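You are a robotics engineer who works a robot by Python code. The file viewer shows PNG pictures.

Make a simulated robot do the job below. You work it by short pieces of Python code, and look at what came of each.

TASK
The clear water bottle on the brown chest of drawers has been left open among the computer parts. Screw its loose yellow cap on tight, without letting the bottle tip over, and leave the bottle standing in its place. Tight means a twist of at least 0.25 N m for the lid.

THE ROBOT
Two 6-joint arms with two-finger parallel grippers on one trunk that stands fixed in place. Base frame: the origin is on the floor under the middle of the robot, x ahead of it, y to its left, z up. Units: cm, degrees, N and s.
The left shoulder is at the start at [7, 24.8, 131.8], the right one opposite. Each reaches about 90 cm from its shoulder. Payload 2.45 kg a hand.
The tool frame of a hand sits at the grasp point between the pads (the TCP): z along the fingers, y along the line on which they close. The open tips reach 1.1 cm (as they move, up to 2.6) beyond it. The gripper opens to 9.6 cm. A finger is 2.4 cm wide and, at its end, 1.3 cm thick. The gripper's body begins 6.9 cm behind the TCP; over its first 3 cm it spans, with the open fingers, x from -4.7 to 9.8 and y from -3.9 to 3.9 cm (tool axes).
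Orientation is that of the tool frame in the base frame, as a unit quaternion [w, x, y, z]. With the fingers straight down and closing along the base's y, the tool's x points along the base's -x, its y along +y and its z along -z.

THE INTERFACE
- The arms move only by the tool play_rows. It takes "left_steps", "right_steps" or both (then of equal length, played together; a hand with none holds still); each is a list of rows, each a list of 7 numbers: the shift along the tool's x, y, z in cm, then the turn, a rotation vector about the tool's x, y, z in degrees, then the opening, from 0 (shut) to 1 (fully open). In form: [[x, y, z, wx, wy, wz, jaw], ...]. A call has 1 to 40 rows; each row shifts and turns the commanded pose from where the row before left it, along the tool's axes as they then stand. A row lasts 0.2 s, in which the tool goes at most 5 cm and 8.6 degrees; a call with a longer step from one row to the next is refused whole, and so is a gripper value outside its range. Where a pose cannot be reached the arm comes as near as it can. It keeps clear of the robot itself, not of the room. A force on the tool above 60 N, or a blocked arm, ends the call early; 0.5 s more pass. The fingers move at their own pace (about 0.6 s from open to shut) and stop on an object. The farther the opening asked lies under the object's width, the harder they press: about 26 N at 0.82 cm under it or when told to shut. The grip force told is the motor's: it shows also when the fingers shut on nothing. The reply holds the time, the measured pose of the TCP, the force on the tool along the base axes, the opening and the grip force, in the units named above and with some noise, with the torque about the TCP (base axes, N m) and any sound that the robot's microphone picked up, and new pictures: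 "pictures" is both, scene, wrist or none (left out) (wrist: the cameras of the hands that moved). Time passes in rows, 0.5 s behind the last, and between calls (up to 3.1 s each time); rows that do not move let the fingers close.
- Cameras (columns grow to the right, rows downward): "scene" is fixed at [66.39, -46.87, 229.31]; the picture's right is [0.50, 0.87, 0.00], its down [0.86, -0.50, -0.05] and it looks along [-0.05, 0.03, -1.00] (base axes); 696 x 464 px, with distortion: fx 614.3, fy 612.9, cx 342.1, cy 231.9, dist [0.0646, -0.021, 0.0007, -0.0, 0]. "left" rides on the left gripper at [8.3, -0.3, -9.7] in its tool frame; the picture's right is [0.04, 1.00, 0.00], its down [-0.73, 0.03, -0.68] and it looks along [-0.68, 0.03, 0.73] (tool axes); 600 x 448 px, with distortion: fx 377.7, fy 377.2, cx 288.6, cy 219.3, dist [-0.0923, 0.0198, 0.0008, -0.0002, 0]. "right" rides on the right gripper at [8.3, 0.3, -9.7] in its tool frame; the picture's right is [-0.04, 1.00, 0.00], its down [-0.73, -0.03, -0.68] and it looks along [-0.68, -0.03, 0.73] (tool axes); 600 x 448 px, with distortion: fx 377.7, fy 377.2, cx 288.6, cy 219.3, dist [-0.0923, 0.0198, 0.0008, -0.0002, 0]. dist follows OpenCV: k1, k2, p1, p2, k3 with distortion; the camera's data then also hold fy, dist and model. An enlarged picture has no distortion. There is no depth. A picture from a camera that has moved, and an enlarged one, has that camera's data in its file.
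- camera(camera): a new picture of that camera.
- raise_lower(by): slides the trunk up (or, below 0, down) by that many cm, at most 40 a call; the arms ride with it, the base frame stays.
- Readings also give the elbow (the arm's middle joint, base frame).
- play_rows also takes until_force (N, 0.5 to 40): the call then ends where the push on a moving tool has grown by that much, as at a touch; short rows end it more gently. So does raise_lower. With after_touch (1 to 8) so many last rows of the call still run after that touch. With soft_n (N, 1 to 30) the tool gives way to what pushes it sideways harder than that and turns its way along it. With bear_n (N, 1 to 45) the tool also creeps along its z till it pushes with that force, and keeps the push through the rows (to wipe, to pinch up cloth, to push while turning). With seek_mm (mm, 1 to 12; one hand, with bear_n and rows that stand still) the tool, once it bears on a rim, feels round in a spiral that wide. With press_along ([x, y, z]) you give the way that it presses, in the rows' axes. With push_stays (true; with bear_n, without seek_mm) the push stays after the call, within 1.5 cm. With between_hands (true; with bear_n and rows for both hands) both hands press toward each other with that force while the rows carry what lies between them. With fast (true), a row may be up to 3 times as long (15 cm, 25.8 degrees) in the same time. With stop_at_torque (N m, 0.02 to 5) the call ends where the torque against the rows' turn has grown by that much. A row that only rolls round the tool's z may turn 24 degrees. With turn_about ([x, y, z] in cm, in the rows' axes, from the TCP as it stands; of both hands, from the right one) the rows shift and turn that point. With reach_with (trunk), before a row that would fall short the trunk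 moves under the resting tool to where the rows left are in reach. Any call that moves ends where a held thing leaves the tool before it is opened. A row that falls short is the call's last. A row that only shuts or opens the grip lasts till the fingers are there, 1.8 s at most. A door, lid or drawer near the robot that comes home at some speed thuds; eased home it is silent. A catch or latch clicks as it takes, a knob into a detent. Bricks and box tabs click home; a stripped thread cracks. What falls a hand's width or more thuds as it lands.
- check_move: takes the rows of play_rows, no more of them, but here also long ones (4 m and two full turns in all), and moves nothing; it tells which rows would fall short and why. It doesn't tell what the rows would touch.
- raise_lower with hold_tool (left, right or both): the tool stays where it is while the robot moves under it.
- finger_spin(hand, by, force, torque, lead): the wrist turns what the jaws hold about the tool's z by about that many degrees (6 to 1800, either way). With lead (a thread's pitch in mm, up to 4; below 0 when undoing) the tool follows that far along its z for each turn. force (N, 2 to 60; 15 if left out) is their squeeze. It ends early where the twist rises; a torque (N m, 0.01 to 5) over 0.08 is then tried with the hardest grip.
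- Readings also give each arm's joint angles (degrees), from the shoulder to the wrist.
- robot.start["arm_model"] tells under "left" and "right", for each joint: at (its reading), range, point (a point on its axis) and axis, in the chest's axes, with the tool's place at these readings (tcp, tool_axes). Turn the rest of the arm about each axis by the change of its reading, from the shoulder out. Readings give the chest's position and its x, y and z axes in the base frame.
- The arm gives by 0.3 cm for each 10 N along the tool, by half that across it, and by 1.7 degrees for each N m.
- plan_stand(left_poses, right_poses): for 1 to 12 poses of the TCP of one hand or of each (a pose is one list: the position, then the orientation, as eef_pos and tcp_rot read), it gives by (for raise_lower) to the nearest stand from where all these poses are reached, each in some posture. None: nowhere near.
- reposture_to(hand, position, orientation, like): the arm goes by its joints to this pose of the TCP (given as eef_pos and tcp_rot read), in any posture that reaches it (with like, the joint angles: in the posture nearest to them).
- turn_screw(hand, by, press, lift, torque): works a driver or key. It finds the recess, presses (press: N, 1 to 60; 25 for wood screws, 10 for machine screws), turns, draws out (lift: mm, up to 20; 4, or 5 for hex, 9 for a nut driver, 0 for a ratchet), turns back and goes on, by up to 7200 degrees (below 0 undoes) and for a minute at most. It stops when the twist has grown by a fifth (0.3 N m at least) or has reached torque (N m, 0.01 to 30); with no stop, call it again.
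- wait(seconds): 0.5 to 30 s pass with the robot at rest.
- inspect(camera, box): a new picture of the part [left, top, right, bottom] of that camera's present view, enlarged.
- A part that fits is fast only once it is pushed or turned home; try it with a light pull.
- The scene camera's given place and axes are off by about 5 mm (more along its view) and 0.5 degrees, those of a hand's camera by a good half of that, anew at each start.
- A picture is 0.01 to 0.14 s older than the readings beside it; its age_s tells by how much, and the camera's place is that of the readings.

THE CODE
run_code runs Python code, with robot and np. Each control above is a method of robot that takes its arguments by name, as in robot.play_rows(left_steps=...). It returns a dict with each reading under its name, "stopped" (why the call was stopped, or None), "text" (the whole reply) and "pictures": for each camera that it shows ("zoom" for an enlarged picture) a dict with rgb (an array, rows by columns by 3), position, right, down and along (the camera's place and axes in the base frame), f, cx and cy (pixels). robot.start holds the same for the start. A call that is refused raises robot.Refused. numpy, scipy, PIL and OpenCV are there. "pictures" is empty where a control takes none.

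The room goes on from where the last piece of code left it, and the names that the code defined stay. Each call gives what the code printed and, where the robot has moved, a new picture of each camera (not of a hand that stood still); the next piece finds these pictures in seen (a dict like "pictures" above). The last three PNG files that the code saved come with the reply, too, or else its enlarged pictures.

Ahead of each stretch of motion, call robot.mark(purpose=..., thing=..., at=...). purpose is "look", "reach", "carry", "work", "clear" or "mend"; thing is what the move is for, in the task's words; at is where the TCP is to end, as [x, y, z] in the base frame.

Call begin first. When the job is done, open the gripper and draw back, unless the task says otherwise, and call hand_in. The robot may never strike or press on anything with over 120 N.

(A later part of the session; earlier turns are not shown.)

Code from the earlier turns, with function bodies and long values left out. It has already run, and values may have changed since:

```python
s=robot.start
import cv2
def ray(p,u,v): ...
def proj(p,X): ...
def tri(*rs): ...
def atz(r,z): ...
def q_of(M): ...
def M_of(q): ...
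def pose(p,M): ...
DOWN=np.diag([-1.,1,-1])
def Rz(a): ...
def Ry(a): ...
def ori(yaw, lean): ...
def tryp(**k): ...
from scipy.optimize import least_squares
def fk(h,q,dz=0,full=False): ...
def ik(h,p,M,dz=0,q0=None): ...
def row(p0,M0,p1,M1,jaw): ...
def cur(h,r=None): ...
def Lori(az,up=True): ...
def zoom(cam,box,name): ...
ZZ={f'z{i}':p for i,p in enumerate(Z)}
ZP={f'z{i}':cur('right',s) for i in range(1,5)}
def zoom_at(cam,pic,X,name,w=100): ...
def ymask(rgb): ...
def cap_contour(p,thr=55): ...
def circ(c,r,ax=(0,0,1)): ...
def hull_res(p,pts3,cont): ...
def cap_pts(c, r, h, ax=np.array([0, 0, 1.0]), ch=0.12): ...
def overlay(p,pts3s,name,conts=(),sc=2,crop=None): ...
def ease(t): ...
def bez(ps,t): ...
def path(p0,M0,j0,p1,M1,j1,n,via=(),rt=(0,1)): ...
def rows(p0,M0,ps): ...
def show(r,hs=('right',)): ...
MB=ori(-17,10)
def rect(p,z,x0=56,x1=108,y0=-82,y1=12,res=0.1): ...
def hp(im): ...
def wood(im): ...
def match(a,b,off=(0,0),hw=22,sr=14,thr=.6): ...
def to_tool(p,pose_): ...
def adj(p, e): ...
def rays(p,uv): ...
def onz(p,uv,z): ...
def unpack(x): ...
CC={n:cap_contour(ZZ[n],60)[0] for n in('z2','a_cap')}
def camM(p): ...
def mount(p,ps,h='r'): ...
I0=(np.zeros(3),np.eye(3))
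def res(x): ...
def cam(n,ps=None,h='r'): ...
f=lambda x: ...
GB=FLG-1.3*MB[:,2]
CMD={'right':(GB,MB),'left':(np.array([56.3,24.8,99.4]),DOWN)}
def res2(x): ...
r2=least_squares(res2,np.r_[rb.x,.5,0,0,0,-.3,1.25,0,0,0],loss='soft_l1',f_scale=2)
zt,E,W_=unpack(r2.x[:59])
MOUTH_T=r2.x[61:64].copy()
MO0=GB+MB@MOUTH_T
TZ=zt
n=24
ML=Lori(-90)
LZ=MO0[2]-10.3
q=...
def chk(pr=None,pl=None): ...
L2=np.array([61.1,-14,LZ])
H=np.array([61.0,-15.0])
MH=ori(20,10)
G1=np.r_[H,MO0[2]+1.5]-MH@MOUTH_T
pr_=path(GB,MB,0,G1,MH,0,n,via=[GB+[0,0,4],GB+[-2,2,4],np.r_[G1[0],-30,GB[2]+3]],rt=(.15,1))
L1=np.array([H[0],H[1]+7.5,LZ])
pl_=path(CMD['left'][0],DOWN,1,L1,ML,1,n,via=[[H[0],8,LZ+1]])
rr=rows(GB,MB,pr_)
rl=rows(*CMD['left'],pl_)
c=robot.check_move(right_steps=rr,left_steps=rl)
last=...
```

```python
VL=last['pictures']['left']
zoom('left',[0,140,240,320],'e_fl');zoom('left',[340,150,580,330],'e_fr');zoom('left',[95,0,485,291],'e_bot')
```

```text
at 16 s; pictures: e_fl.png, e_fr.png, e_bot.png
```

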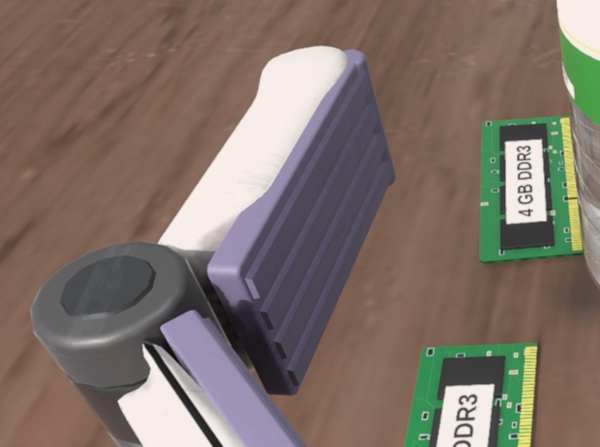

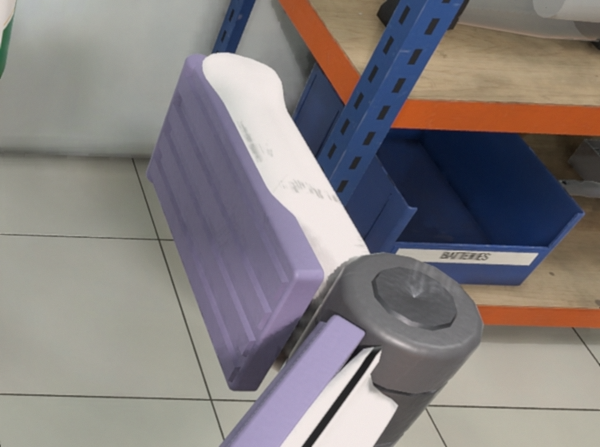

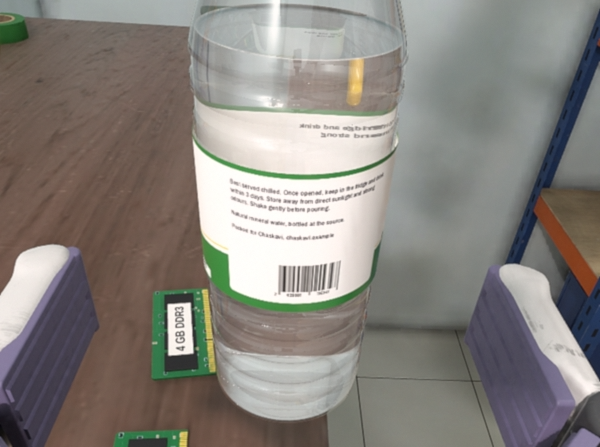

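```python
PCL=[(mount(ZZ['e_fl'],I0,'l'),-1,[(364,53),(396,181),(240,270),(297,393)]),(mount(ZZ['e_fr'],I0,'l'),1,[(187,56),(147,175),(295,272),(231,388)])]
def resL(x):
    e=x[:6];hw,zt_,zr,hy=x[6:10];o=[(e-E['l'])/.25,[(hw-1.19)/.03,(zt_-zr-4.17)/.06,(hy-4.89)/.06]]
    for p,sg,uv in PCL: o.append(((proj(adj(p,e),[[hw,sg*hy,zt_],[-hw,sg*hy,zt_],[hw,sg*hy,zr],[-hw,sg*hy,zr]])-uv)/3).ravel())
    return np.concatenate(o)
rL=least_squares(resL,np.r_[E['l'],1.19,1,-3.1,4.89]);print(rL.x.round(2),rL.fun.round(1));EL=rL.x[:6]
pL=adj(mount(ZZ['e_bot'],(L1,ML),'l'),EL)
sil=np.array([(193,142),(398,142),(203,250),(380,250),(189,50),(408,50),(215,360),(362,340)],float)
def bot(x): 
    ax=np.array([x[2],0,1.]);c=np.array([x[0],x[1],LZ]);return np.vstack([circ(c+ax*7,3.15,ax),circ(c-ax*9.5,3.15,ax)])
r=least_squares(lambda x:hull_res(pL,bot(x),sil),[61,-15,0]);print(r.x.round(3),r.fun.round(1))
print('edge',atz(ray(pL,328,440),TZ),'ram corner',atz(ray(pL,216,372),TZ+.2),atz(ray(pL,188,431),TZ+.2))
overlay(pL,[circ([61,-15,TZ+1.5],3.0),circ([61,-15,MO0[2]+1.5-10.5],3.15),circ([61,-15,MO0[2]+1.5-15.2],3.15)],'o_bot')
```

```text
[ 0.18 -0.13 -0.01  0.3   0.34 -0.28  1.18  1.09 -3.12  4.85] [-0.1 -0.6 -0.6  1.4 -0.1 -0.4 -0.5  0.6 -0.6 -1.9  0.2 -1.7 -1.3  1.1
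 -0.1  1.5  1.3  1.9 -0.3  1.6 -0.9 -1.  -0.2 -1.6  0.8]
[ 6.0816e+01 -1.5070e+01  8.0000e-03] [ 1.9  2.3  1.4  1.9 -2.3 -2.7 -0.8 -1.3]
edge [ 58.83172946 -12.6507084   81.83471663] ram corner [ 64.11065387 -16.366347    82.03471663] [ 64.93657967 -12.77368309  82.03471663]
at 16 s; pictures: o_bot.png
```

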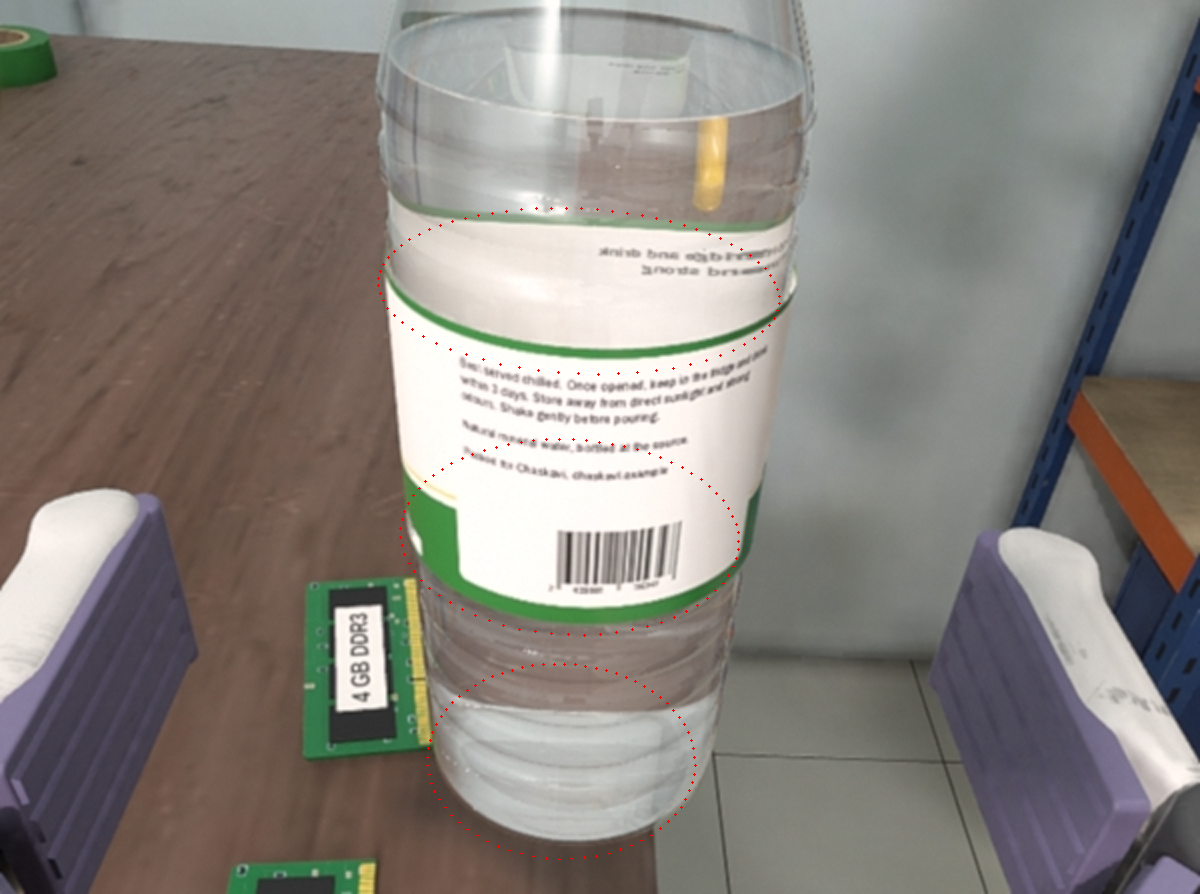

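```python
G2=G1-[0,0,1.5];L2=np.array([60.8,-15.0,LZ])
pr_=path(G1,MH,0,G2,MH,0,7)+[(G2,MH,0)]*4
pl_=path(L1,ML,1,L2,ML,.85,8)+[(L2,ML,.72),(L2,ML,.59),(L2,ML,.59)]
rr=rows(G1,MH,pr_);rl=rows(L1,ML,pl_)
c=robot.check_move(right_steps=rr,left_steps=rl);print(c['text'])
if 'short' not in c['text']:
    robot.mark(purpose='reach',thing='water bottle',at=L2.round(1).tolist())
    last=robot.play_rows(right_steps=rr,left_steps=rl,pictures='wrist');show(last,('left','right'))
    CMD['right']=(G2,MH);CMD['left']=(L2,ML);print(G2,L2)
    zoom('right',[164,100,404,280],'f_neck')
```

```text
rows 11 max step 0.32 0.0
rows 11 max step 1.38 0.0
every row is in reach
t 18.9 stopped None
left {'eef_pos': [60.74, -15.09, 92.9], 'tcp_rot': [0.501, 0.5, -0.499, 0.5], 'force': [-1.1, 0.3, 1.2], 'mean force': [0.16, 0.78, 0.03], 'torque': [-0.03, 0.03, 0.01], 'opening': 6.17, 'finger_force': 15.2, 'joint angles': [101.7, -21.7, 0.0, 68.8, 110.5, -82.3, 31.3]}
right {'eef_pos': [60.66, -15.1, 103.08], 'tcp_rot': [0.086, -0.173, 0.981, 0.018], 'force': [-1.1, -0.3, -0.5], 'mean force': [-0.96, -0.75, -0.26], 'torque': [0.02, 0.08, 0.0], 'opening': 2.74, 'finger_force': 25.8, 'joint angles': [143.8, -12.8, 0.0, 94.1, 19.5, -40.5, -25.4]}
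chest [0.52, -0.02, 113.78] {"left joints allow a turn about the tool's z of": [200.0, -140.0], "right joints allow a turn about the tool's z of": [190.0, -140.0]}
[ 60.72778786 -15.10293644 102.98025008] [ 60.8        -15.          92.87610641]
at 19 s; pictures: scene, right, left, f_neck.png
```

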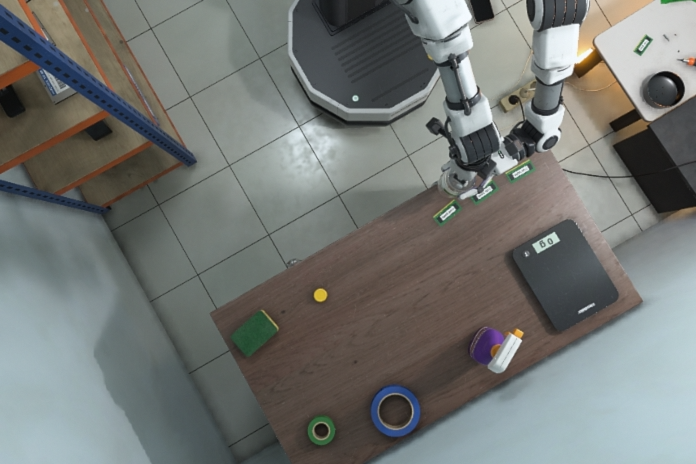

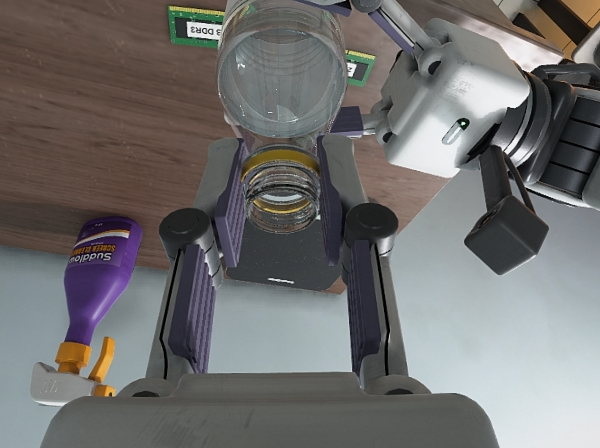

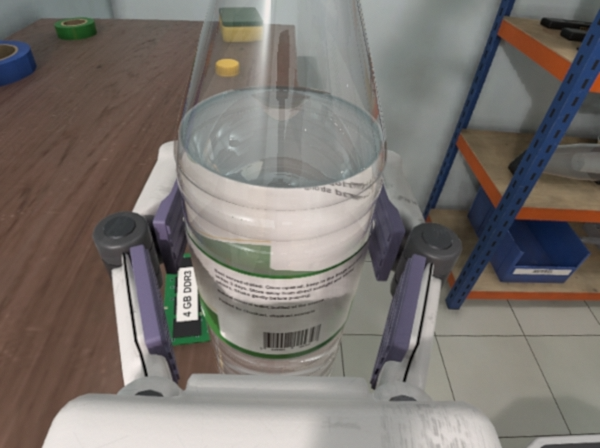

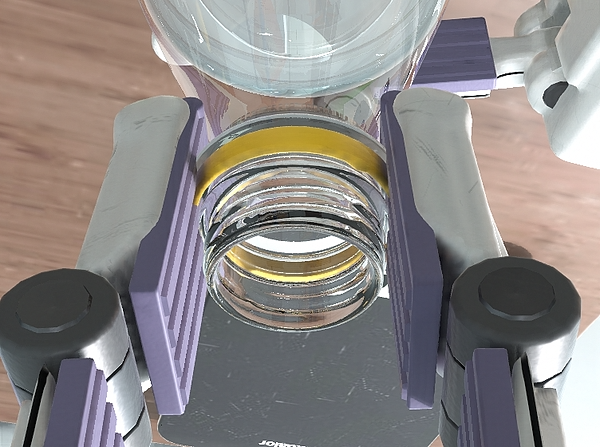

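```python
CAP=np.array([68.4,-55.1,TZ])
for lean in (0,1,2,3,4):
    M=ori(138,-lean);p=CAP+[0,0,.7]-M[:,2]*1.85
    print(lean,ik('right',p,M,-18,[100,25,0,40,0,-60,-160]),robot.check_move(right_steps=[row(G2,MH,p+[-2,1,8],M,.6),row(p+[-2,1,8],M,p,M,.6)])['text'])
print(ik('right',G2,MH,-18),fk('right',last['right_joint angles'],-18)[0])
```

```text
0 (array([  87.1,   26.1,    0. ,   10.4,    1.3,  -76.9, -164.3]), 0.07) every row is in reach
1 (array([  92.4,   26.3,    0. ,   21. ,   -1.4,  -70.2, -163.8]), 0.0) every row is in reach
2 (array([  95.1,   26.4,    0. ,   26.4,   -3.1,  -66.3, -163.2]), 0.0) every row is in reach
3 (array([  97.1,   26.5,    0. ,   30.4,   -4.4,  -63.1, -162.5]), 0.0) every row is in reach
4 (array([  98.6,   26.6,    0. ,   33.7,   -5.7,  -60.3, -161.8]), 0.0) every row is in reach
(array([142.7, -12.6,   0. ,  93. ,  18.6, -40.6, -24.7]), 0.0) [ 60.23289978 -15.02985176 103.43946707]
at 19 s; pictures: scene
```

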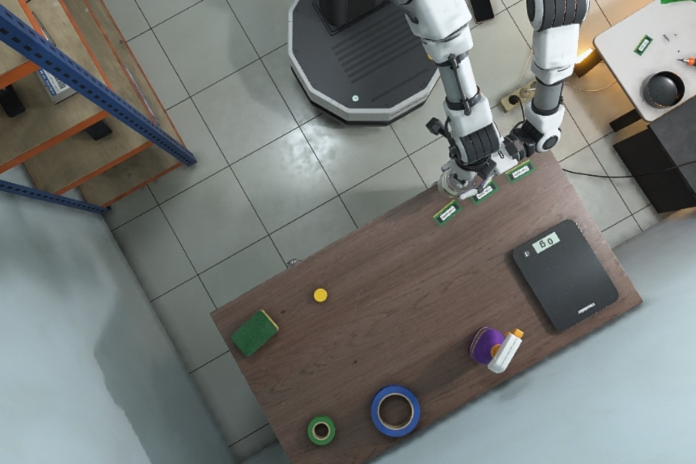

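```python
MC=ori(64,0);C1=CAP+[0,0,6.5]
pr_=[(G2,MH,.5)]+path(G2,MH,.5,C1,MC,.55,22,via=[G2+[-.5,0,10],G2+[0,-2,10],np.r_[C1[:2]+[-2,4],100]],rt=(.2,.95))
pl_=[(L2,ML,.555)]*len(pr_)
print(np.array([p-G2 for p,_,_ in pr_[:12]]).round(1))
rr=rows(G2,MH,pr_);rl=rows(L2,ML,pl_)
c=robot.check_move(right_steps=rr,left_steps=rl);print(c['text'])
if 'short' not in c['text']:
    robot.mark(purpose='reach',thing='yellow cap',at=(CAP+[0,0,2.6]).round(1).tolist())
    last=robot.play_rows(right_steps=rr,left_steps=rl,pictures='wrist');show(last,('left','right'))
    CMD['right']=(C1,MC);print(C1)
    VC=last['pictures']['right']
    zoom_at('right',VC,CAP+[0,0,.6],'g_cap',150);ZP['g_cap']=CMD['right']
```

```text
[[  0.    0.    0. ]
 [ -0.   -0.    0.2]
 [ -0.   -0.    0.9]
 [ -0.1  -0.    1.9]
 [ -0.1  -0.2   3. ]
 [ -0.1  -0.5   4.2]
 [ -0.1  -1.    5.2]
 [  0.1  -2.    6. ]
 [  0.3  -3.6   6.4]
 [  0.7  -5.8   6.3]
 [  1.1  -8.7   5.7]
 [  1.8 -12.2   4.6]]
rows 23 max step 4.96 4.09
rows 23 max step 0.0 0.0
every row is in reach
t 25.1 stopped None
left {'eef_pos': [60.73, -15.18, 92.94], 'tcp_rot': [0.5, 0.502, -0.5, 0.498], 'force': [-1.6, 1.0, 1.1], 'torque': [0.08, 0.06, -0.02], 'opening': 5.99, 'finger_force': 16.2, 'joint angles': [101.9, -21.7, 0.0, 69.2, 110.4, -82.4, 31.3]}
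right {'eef_pos': [68.26, -54.95, 88.49], 'tcp_rot': [0.0, -0.527, 0.85, -0.002], 'force': [0.0, -0.7, -0.2], 'torque': [0.01, -0.01, -0.03], 'opening': 5.1, 'finger_force': 0.1, 'joint angles': [101.8, 27.1, 0.0, 31.2, -5.7, -69.0, -88.3]}
chest [0.61, -0.16, 113.87] {"left joints allow a turn about the tool's z of": [200.0, -140.0], "right joints allow a turn about the tool's z of": [260.0, -80.0]}
[ 68.4        -55.1         88.33471663]
at 25 s; pictures: scene, right, left, g_cap.png
```

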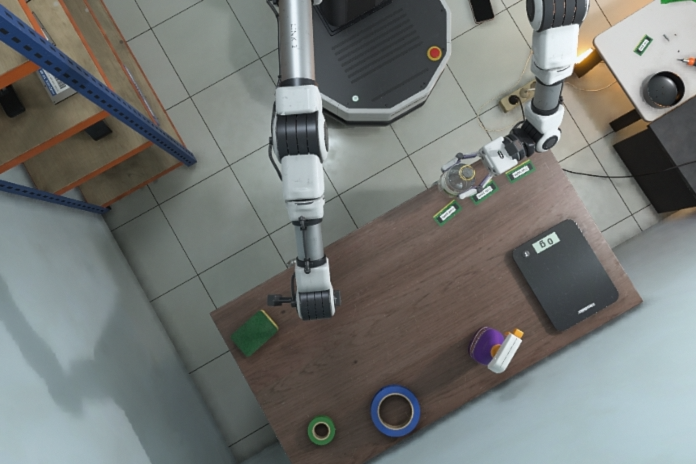

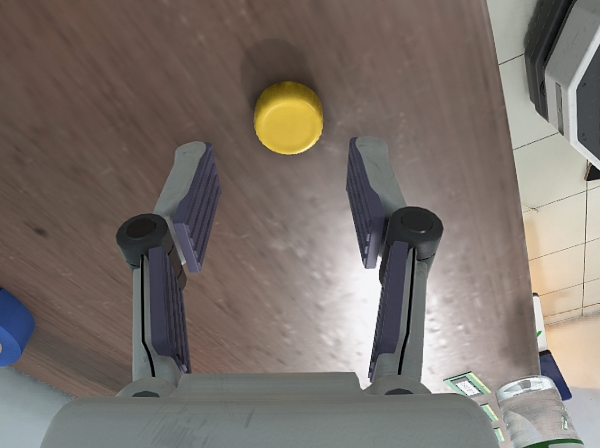

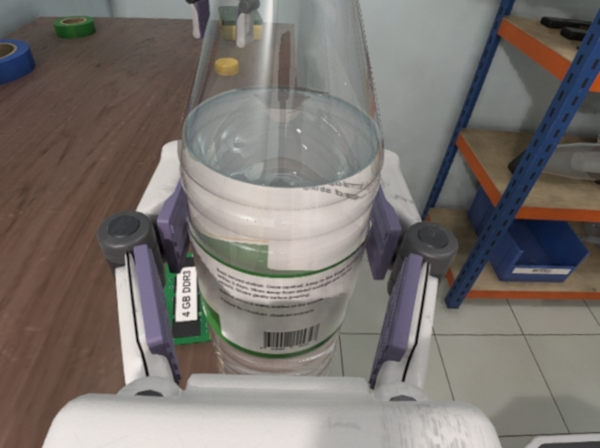

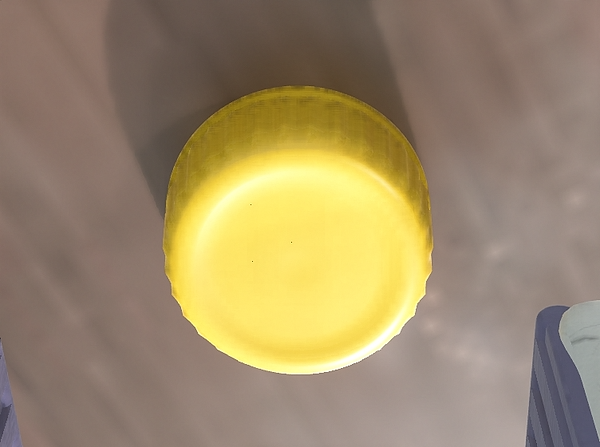

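```python
cg=cap_contour(ZZ['g_cap'],50)[0];cg=cg[~((cg[:,0]>310)&(cg[:,1]>300))];CC['g_cap']=cg
pg=cam('g_cap')
for fix in (None,TZ):
    g=lambda x:np.r_[hull_res(pg,cap_pts(x[:3],x[3],x[4]),cg),(x[3]-1.555)*1e3 if fix is None else (x[2]-fix)*1e3]
    r=least_squares(g,[68.4,-55.1,81.8,1.56,1.24],loss='soft_l1');print(r.x.round(3),r.fun.std(),'tool',(MC.T@(r.x[:3]-C1)).round(2))
f=lambda x:np.concatenate([hull_res(cam(n),cap_pts(x[:3],x[3],x[4]),CC[n]) for n in CC])
r=least_squares(f,[68.2,-55.3,81.7,1.6,1.5]);print(r.x.round(3),r.fun.std(),'tool',(MC.T@(r.x[:3]-C1)).round(2))
zoom('right',[100,130,300,280],'g_fl');zoom('right',[280,125,480,275],'g_fr')
zoom('scene',[420,135,536,212],'s_hold')
```

```text
[ 68.166 -55.015  81.909   1.555   1.181] 1.0283993091508719 tool [0.03 0.25 6.43]
[ 68.184 -54.982  81.835   1.562   1.186] 1.0283993126624222 tool [-0.01  0.25  6.5 ]
[ 68.153 -55.043  81.925   1.544   1.229] 1.7590082222118424 tool [0.06 0.25 6.41]
at 25 s; pictures: g_fl.png, g_fr.png, s_hold.png
```

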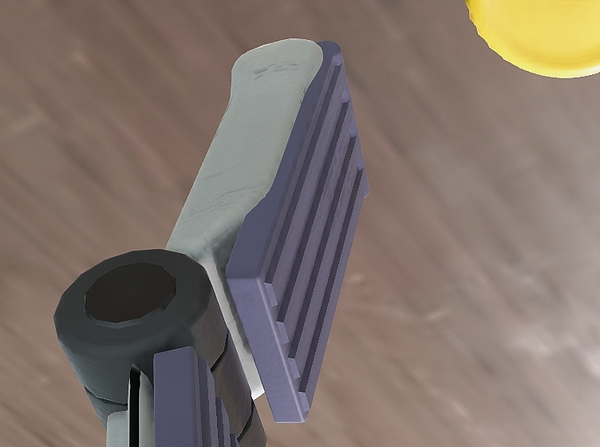

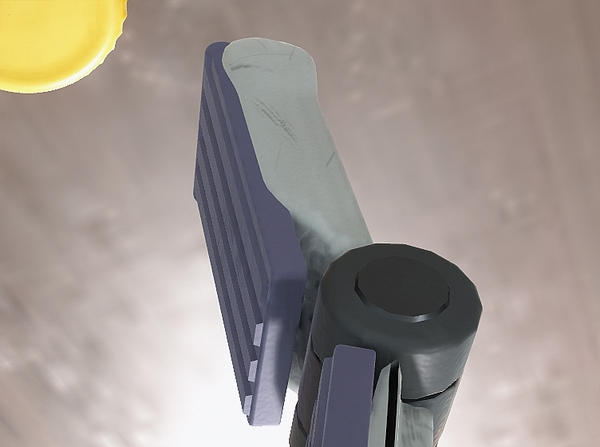

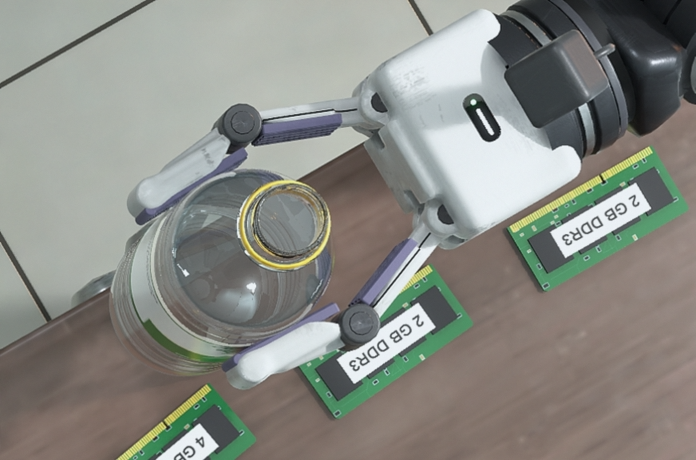

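```python
C2=C1+MC@np.array([0.02,0.25,3.9])
pr_=path(C1,MC,.55,C2,MC,.45,7)+[(C2,MC,.34),(C2,MC,0)]
rr=rows(C1,MC,pr_)
c=robot.check_move(right_steps=rr);print(c['text'])
if 'short' not in c['text']:
    robot.mark(purpose='reach',thing='yellow cap',at=C2.round(1).tolist())
    last=robot.play_rows(right_steps=rr,pictures='wrist');show(last,('right',))
    CMD['right']=(C2,MC);print(C2)
    zoom('right',[184,100,384,250],'h_cap');ZP['h_cap']=CMD['right']
    ch_=cap_contour(ZZ['h_cap'],50)[0]
```

```text
rows 9 max step 0.83 0.0
every row is in reach
t 27.8 stopped None
right {'eef_pos': [68.22, -54.99, 84.52], 'tcp_rot': [0.0, -0.529, 0.848, 0.001], 'force': [-0.8, 1.1, 2.7], 'mean force': [-0.26, 0.43, 2.24], 'torque': [-0.01, -0.03, 0.0], 'opening': 3.08, 'finger_force': 25.8, 'joint angles': [96.3, 26.8, 0.0, 27.6, -2.9, -67.9, -89.5]}
chest [0.59, -0.14, 113.88] {"right joints allow a turn about the tool's z of": [260.0, -80.0]}
[ 68.16653407 -55.00838309  84.43471663]
at 28 s; pictures: scene, right, left, h_cap.png
```

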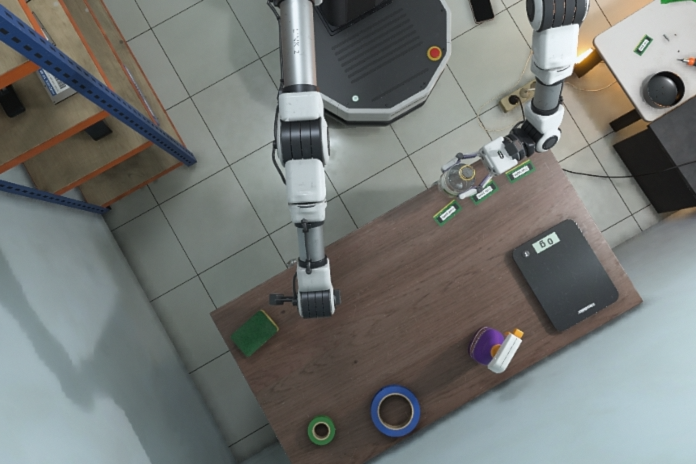

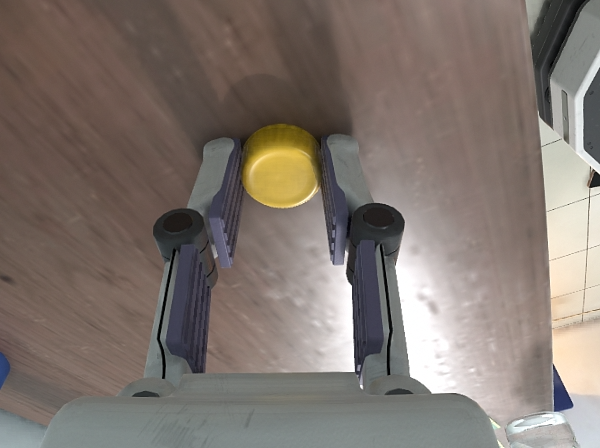

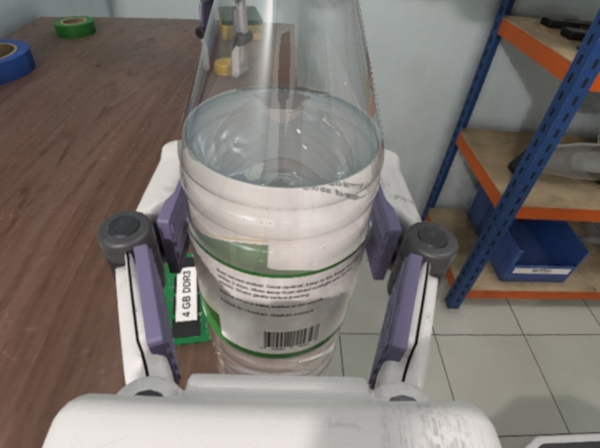

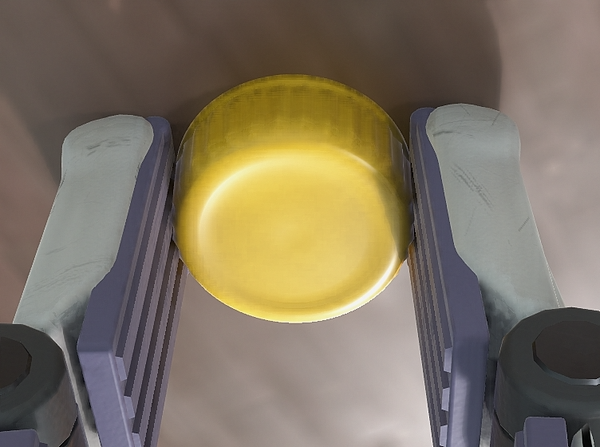

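```python
def fit_cap(n):
    c=cap_contour(ZZ[n],50)[0];c=c[(c[:,0]>195)&(c[:,0]<385)&~((c[:,0]>320)&(c[:,1]>270))]
    p=cam(n,I0);r=least_squares(lambda x:hull_res(p,cap_pts(x[:3],1.558,x[3]),c),[0,0,2.5,1.2],loss='soft_l1') if False else least_squares(lambda x:hull_res(p,cap_pts(x[:3],1.558,1.183,np.array([0,0,-1.])),c),[0,0,2.5],loss='soft_l1')
    print(n,'cap base in tool',r.x.round(3),r.fun.std().round(2));return r.x
fit_cap('h_cap')
ps_=adj(ZZ['s_hold'],E['s']);print('scene mouth',atz(ray(ps_,290,219),MO0[2]),'was',atz(ray(adj(ZZ['z0'],E['s']),431,245),MO0[2]),MO0)
MS=ori(166,0);MO1=np.array([61.0,-15.0,MO0[2]]);S1=MO1+[0,0,6.55]
pr_=path(C2,MC,0,S1,MS,0,24,via=[C2+[0,0,12],np.r_[C2[:2]+[-3,12],110],S1+[0,-6,2.5]],rt=(.08,1))
print(np.array([p-MO1 for p,_,_ in pr_[12:]]).round(1))
rr=rows(C2,MC,pr_)
c=robot.check_move(right_steps=rr+[[0,0,5,0,0,0,0],[0,0,0,0,0,165,0],[0,0,0,0,0,165,0]]);print(c['text'])
if 'short' not in c['text']:
    robot.mark(purpose='carry',thing='yellow cap',at=(MO1+[0,0,1.8]).round(1).tolist())
    last=robot.play_rows(right_steps=rr,pictures='wrist');show(last,('right','left'))
    CMD['right']=(S1,MS);print(S1)
    zoom('right',[184,100,384,250],'i_cap');fit_cap('i_cap')
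    zoom('right',[204,40,364,160],'i_neck');ZP['i_neck']=CMD['right']
```

```text
h_cap cap base in tool [ 0.021 -0.013  2.583] 0.6
scene mouth [ 61.16377936 -15.14390782 103.17610641] was [ 72.98833327 -45.65247251 103.17610641] [ 72.86346822 -45.6856119  103.17610641]
[[  3.1 -21.1   4. ]
 [  2.5 -17.6   5.3]
 [  1.9 -14.2   6.2]
 [  1.3 -11.    6.9]
 [  0.9  -8.1   7.2]
 [  0.5  -5.7   7.3]
 [  0.3  -3.8   7.3]
 [  0.1  -2.3   7.1]
 [  0.   -1.2   6.9]
 [  0.   -0.5   6.7]
 [  0.   -0.1   6.6]
 [  0.    0.    6.5]]
rows 24 max step 3.87 6.91
every row is in reach
t 33.6 stopped None
right {'eef_pos': [60.94, -14.98, 109.7], 'tcp_rot': [0.0, 0.992, -0.124, -0.001], 'force': [0.6, -1.2, 0.4], 'torque': [0.02, 0.0, -0.02], 'opening': 3.08, 'finger_force': 25.7, 'joint angles': [143.9, -12.4, 0.0, 79.6, 11.2, -63.9, -163.3]}
left {'eef_pos': [60.74, -15.19, 92.93], 'tcp_rot': [0.5, 0.501, -0.499, 0.5], 'force': [-0.4, 0.4, 1.0], 'torque': [-0.04, 0.02, 0.0], 'opening': 5.99, 'finger_force': 17.0, 'joint angles': [101.7, -21.8, 0.0, 68.9, 110.5, -82.4, 31.3]}
chest [0.49, -0.01, 113.84] {"right joints allow a turn about the tool's z of": [330.0, -10.0]}
[ 61.         -15.         109.72610641]
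i_cap cap base in tool [0.445 0.337 2.046] 15.24
at 34 s; pictures: scene, right, left, i_cap.png, i_neck.png
```

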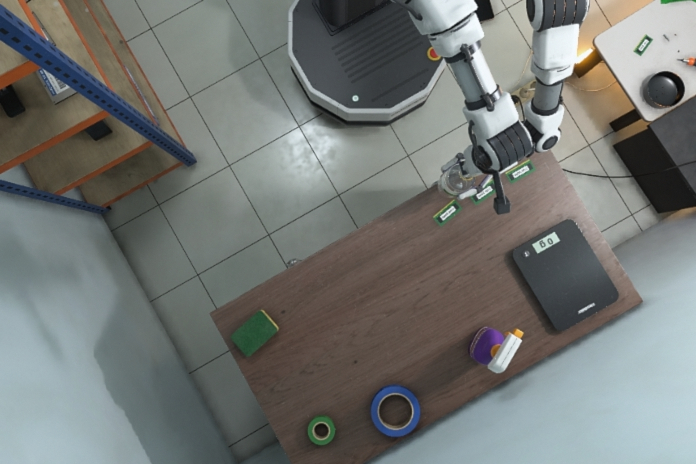

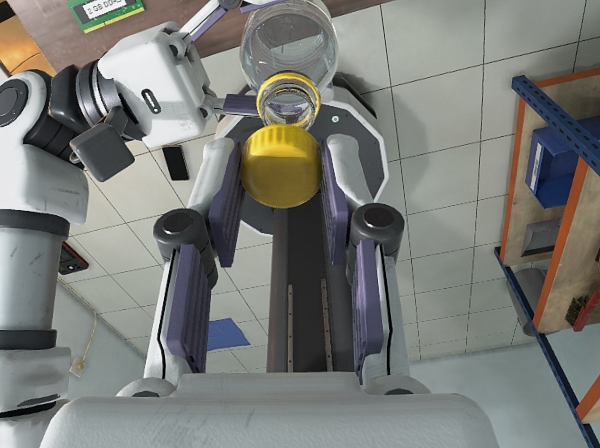

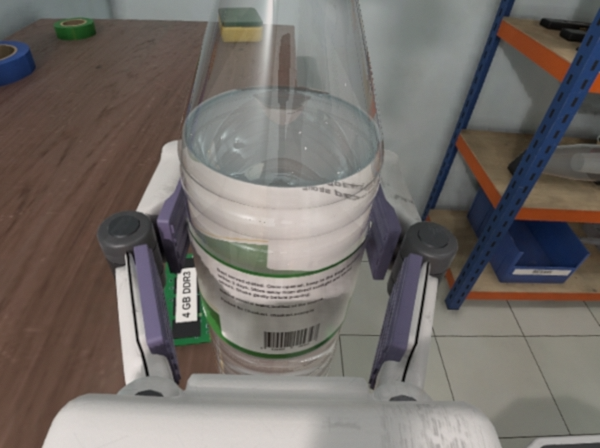

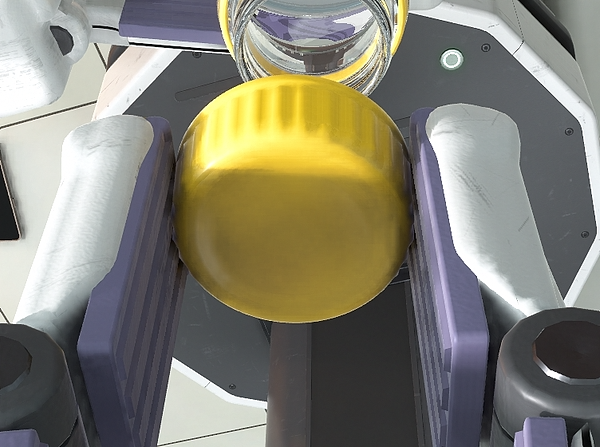

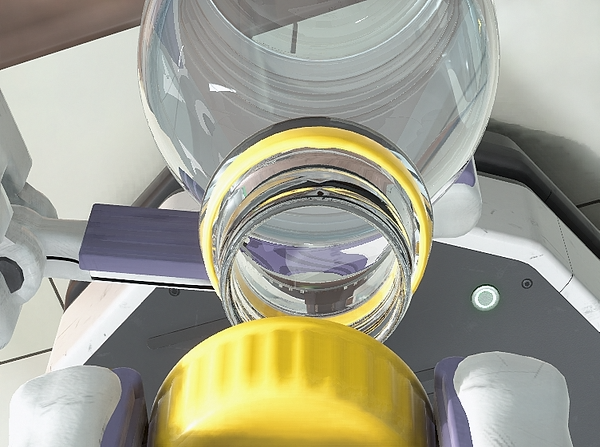

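```python
def outer_arc(p,c,a0=-175,a1=-5,r0=90,r1=150,thr=70):
    m=cv2.GaussianBlur(ymask(p['rgb']),(0,0),.7);out=[]
    from scipy.ndimage import map_coordinates
    for a in np.radians(np.arange(a0,a1+1,5)):
        rs=np.arange(r0,r1,.25);v=map_coordinates(m,[c[1]+rs*np.sin(a),c[0]+rs*np.cos(a)],order=1)
        k=np.where(v>max(thr,.5*v.max()))[0]
        if len(k): out.append((c[0]+rs[k[-1]]*np.cos(a),c[1]+rs[k[-1]]*np.sin(a)))
    return np.array(out)
ab=outer_arc(ZZ['b_neck'],(273,175));ai=outer_arc(ZZ['i_neck'],(317,230),r0=80)
pb=cam('b_neck');pi_=cam('i_neck')
ring=lambda m,d,r_:np.vstack([circ(np.array(m)-[0,0,d],r_),circ(np.array(m)-[0,0,d-.3],r_)])
rb_=least_squares(lambda x:hull_res(pb,ring(MO0+MB[:,1]*x[2],x[0],x[1]),ab),[1.5,1.56,0],loss='soft_l1');print(rb_.x.round(3),rb_.fun.std())
d_,r_=rb_.x[:2]
ri=least_squares(lambda x:hull_res(pi_,ring(x,d_,r_),ai),MO1,loss='soft_l1');print('free',ri.x.round(3),ri.fun.std(),(MS.T@(ri.x-S1)).round(2))
ri2=least_squares(lambda x:hull_res(pi_,ring(np.r_[x,MO1[2]],d_,r_),ai),MO1[:2],loss='soft_l1');print('z fixed',ri2.x.round(3),ri2.fun.std(),(MS.T@(np.r_[ri2.x,MO1[2]]-S1)).round(2))
m_=np.r_[ri2.x,MO1[2]]
overlay(pi_,[circ(m_,1.25),circ(m_-[0,0,d_],r_),circ(m_-[0,0,7.5],3.1)],'o_i',[ai],sc=3,crop=[130,0,510,380])
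```

```text
[ 1.46   1.534 -0.039] 2.0787271520714388
free [ 60.541 -15.146 102.565] 2.484560870840613 [-0.41  0.25  7.16]
z fixed [ 60.769 -15.2  ] 3.001941652310391 [-0.18  0.25  6.55]
at 34 s; pictures: o_i.png
```

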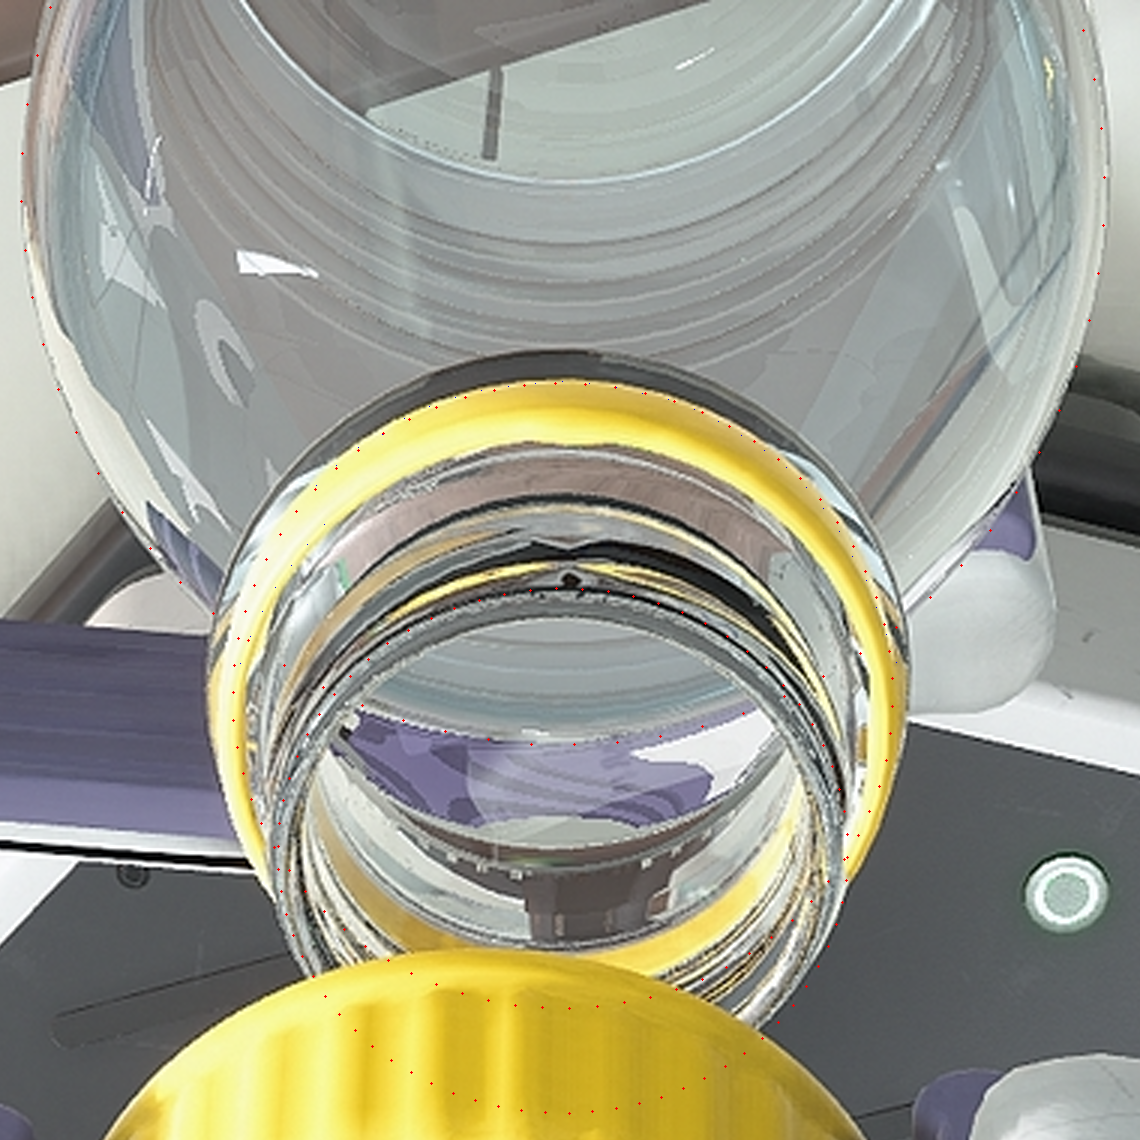

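```python
S2=S1+MS@np.array([-0.2,0.26,3.5])
rr=[[-.02,.03,.25,0,0,0,0],[-.04,.05,.45,0,0,0,0],[-.05,.06,.5,0,0,0,0],[-.04,.06,.5,0,0,0,0],[-.03,.04,.5,0,0,0,0],[-.02,.02,.45,0,0,0,0],[0,0,.35,0,0,0,0],[0,0,.3,0,0,0,0],[0,0,.2,0,0,0,0]]+[[0,0,.12,0,0,0,0]]*13
print(np.sum(rr,0))
robot.mark(purpose='carry',thing='yellow cap',at=(S2-[0,0,1.2]).round(1).tolist())
last=robot.play_rows(right_steps=rr,until_force=4,pictures='wrist');show(last,('right','left'));print(last['text'][:300])
print('cap base under mouth by',MO1[2]-(last['right_eef_pos'][2]-2.58))
zoom('right',[184,80,384,230],'j_cap')
```

```text
[-0.2   0.26  5.06  0.    0.    0.    0.  ]
t 38.2 stopped stopped in row 20 (right hand): the force on the tool changed by as much as was asked; the commanded pose now lies on the row's line, as far along as the tool got
right {'eef_pos': [60.7, -15.14, 105.16], 'tcp_rot': [0.0, 0.992, -0.124, -0.002], 'force': [-0.9, 1.2, 1.3], 'torque': [0.01, 0.11, 0.04], 'opening': 3.08, 'finger_force': 25.5, 'joint angles': [141.2, -12.8, 0.0, 83.7, 11.9, -57.3, -164.1]}
left {'eef_pos': [60.75, -15.18, 92.92], 'tcp_rot': [0.5, 0.501, -0.5, 0.5], 'force': [0.2, -0.6, -0.7], 'torque': [-0.03, -0.06, -0.01], 'opening': 5.94, 'finger_force': 16.6, 'joint angles': [101.8, -21.8, 0.0, 68.9, 110.5, -82.3, 31.3]}
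chest [0.49, 0.01, 113.83] {"right joints allow a turn about the tool's z of": [330.0, 0.0], 'stopped in row 20 (right hand)': "the force on the tool changed by as much as was asked; the commanded pose now lies on the row's line, as far along as the tool got"}
time_s: 38.2
left_eef_pos: [60.75, -15.18, 92.92]
left_tcp_rot: [0.5, 0.501, -0.5, 0.5]
left_force: [0.2, -0.6, -0.7]
left_torque: [-0.03, -0.06, -0.01]
left_opening: 5.94
left_finger_force: 16.6
left_joint angles: [101.8, -21.8, 0.0, 68.9, 110.5, -82.3, 31.3]
left_elbow: [41.95, 10.89, 117.76]
righ
cap base under mouth by 0.5961064111379528
at 38 s; pictures: scene, right, left, j_cap.png
```

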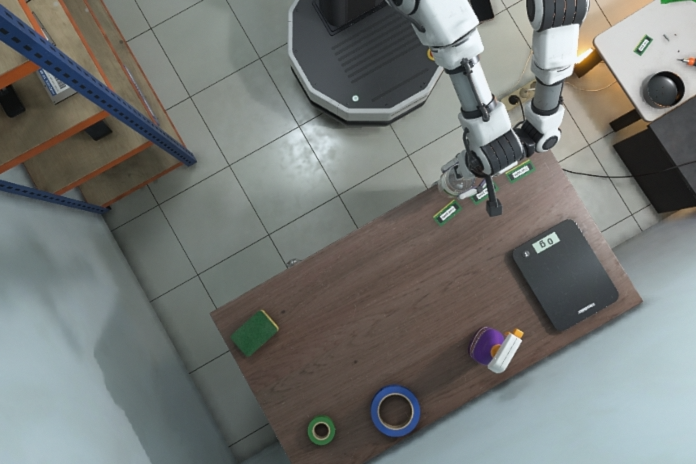

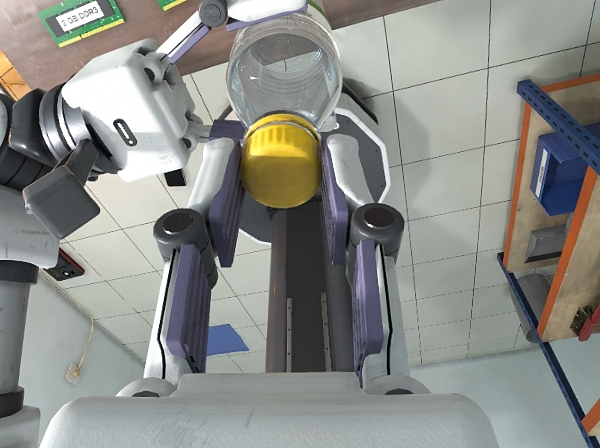

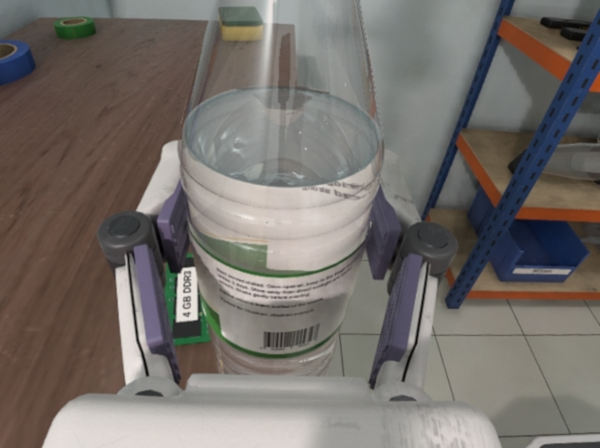

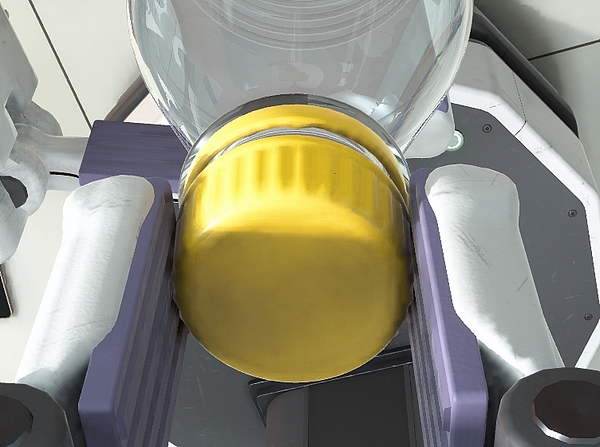

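```python
st=[4,8]+[12]*25+[8,4];print(sum(st))
robot.mark(purpose='work',thing='yellow cap',at=[60.8,-15.2,104.9])
last=robot.play_rows(right_steps=[[0,0,0,0,0,a,0] for a in st],bear_n=5,stop_at_torque=0.2,pictures='wrist');show(last,('right','left'))
print('cap base under mouth by',MO1[2]-(last['right_eef_pos'][2]-2.58))
zoom('right',[184,80,384,230],'k_cap')
```

```text
324
t 43.5 stopped stopped in row 24 (right hand): the torque grew by the amount asked; the commanded pose is now the measured one
right {'eef_pos': [60.81, -15.1, 105.0], 'tcp_rot': [0.001, 0.714, 0.701, 0.0], 'force': [1.1, 1.2, -0.7], 'torque': [0.11, -0.03, -0.34], 'opening': 3.08, 'finger_force': 26.5, 'joint angles': [141.0, -12.9, 0.0, 83.8, 11.7, -56.7, 92.8]}
left {'eef_pos': [60.87, -14.88, 92.96], 'tcp_rot': [0.499, 0.5, -0.498, 0.503], 'force': [-1.1, -0.6, -0.6], 'torque': [0.02, -0.04, 0.41], 'opening': 5.91, 'finger_force': 15.1, 'joint angles': [101.7, -21.8, 0.0, 69.0, 110.8, -82.4, 30.9]}
chest [0.5, 0.01, 113.83] {"right joints allow a turn about the tool's z of": [80.0, -260.0], 'stopped in row 24 (right hand)': 'the torque grew by the amount asked; the commanded pose is now the measured one'}
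cap base under mouth by 0.7561064111379494
at 43 s; pictures: scene, right, left, k_cap.png
```

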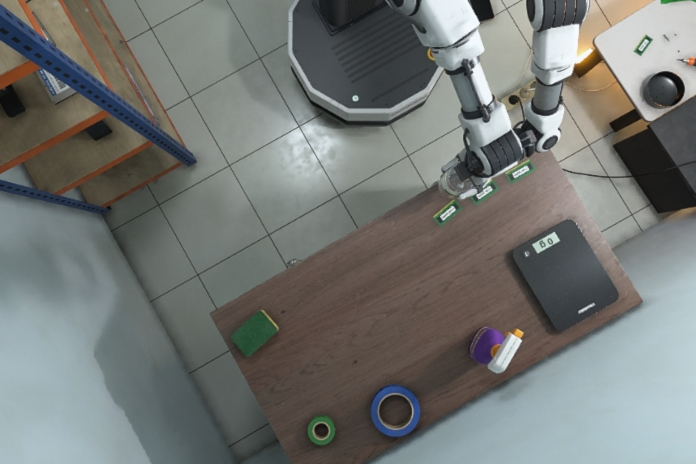

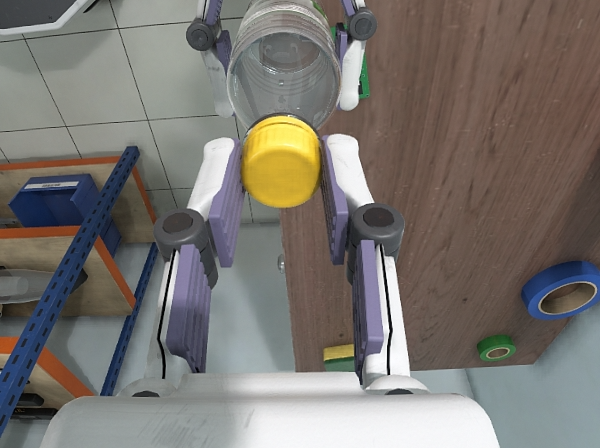

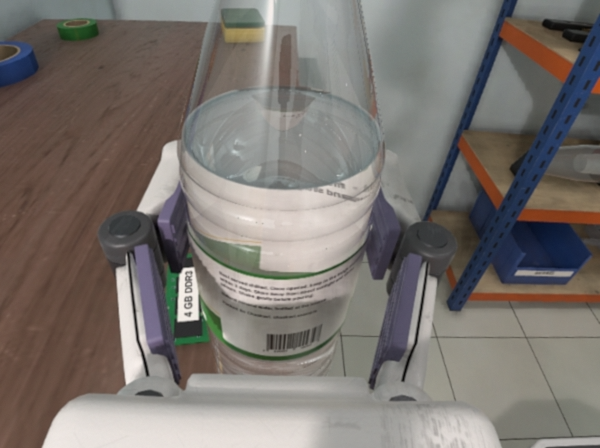

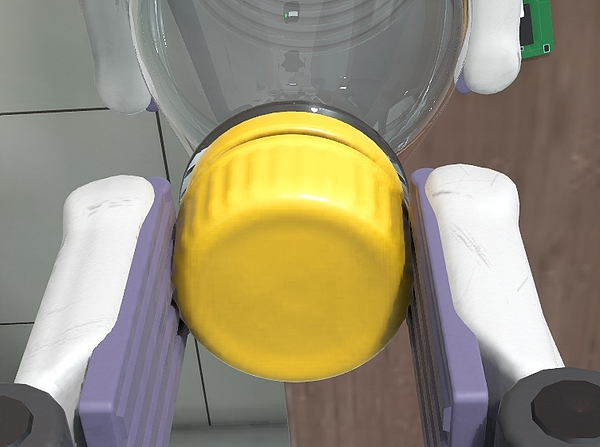

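```python
robot.mark(purpose='work',thing='yellow cap',at=[60.8,-15.1,105.0])
last=robot.play_rows(right_steps=[[0,0,0.01,0,0,1.5,0]]*5+[[0,0,0,0,0,0,0]]*2,stop_at_torque=0.9,pictures='both');show(last,('right','left'))
print(last['text'][-500:])
zoom('right',[184,80,384,230],'l_cap')
```

```text
t 45.7 stopped None
right {'eef_pos': [60.69, -15.3, 104.98], 'tcp_rot': [0.001, 0.749, 0.663, 0.0], 'force': [-0.2, 1.0, -0.8], 'mean force': [0.29, 1.44, -0.26], 'torque': [0.02, 0.02, 0.35], 'opening': 3.08, 'finger_force': 26.4, 'joint angles': [141.1, -12.8, 0.0, 84.1, 11.8, -56.6, 98.7]}
left {'eef_pos': [60.83, -14.89, 92.97], 'tcp_rot': [-0.504, -0.495, 0.504, -0.497], 'force': [0.4, -1.4, -0.4], 'mean force': [0.83, -1.43, 0.37], 'torque': [0.03, -0.1, -0.32], 'opening': 5.91, 'finger_force': 14.7, 'joint angles': [101.3, -21.5, 0.0, 67.8, 109.3, -82.6, 31.8]}
chest [0.52, 0.01, 113.83] {"right joints allow a turn about the tool's z of": [70.0, -270.0]}
: [0.001, 0.749, 0.663, 0.0]
right_force: [-0.2, 1.0, -0.8]
right_mean force: [0.29, 1.44, -0.26]
right_torque: [0.02, 0.02, 0.35]
right_opening: 3.08
right_finger_force: 26.4
right_joint angles: [141.1, -12.8, 0.0, 84.1, 11.8, -56.6, 98.7]
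right_elbow: [32.48, -16.67, 140.39]
right joints allow a turn about the tool's z of: [70.0, -270.0]
trunk travel left (down, up): [-62.3, 21.7]
chest position: [0.52, 0.01, 113.83]
chest axes: [[1.0, 0.0, -0.0047], [0.0, 1.0, 0.0005], [0.0047, -0.0005, 1.0]]
at 46 s; pictures: scene, right, left, l_cap.png
```

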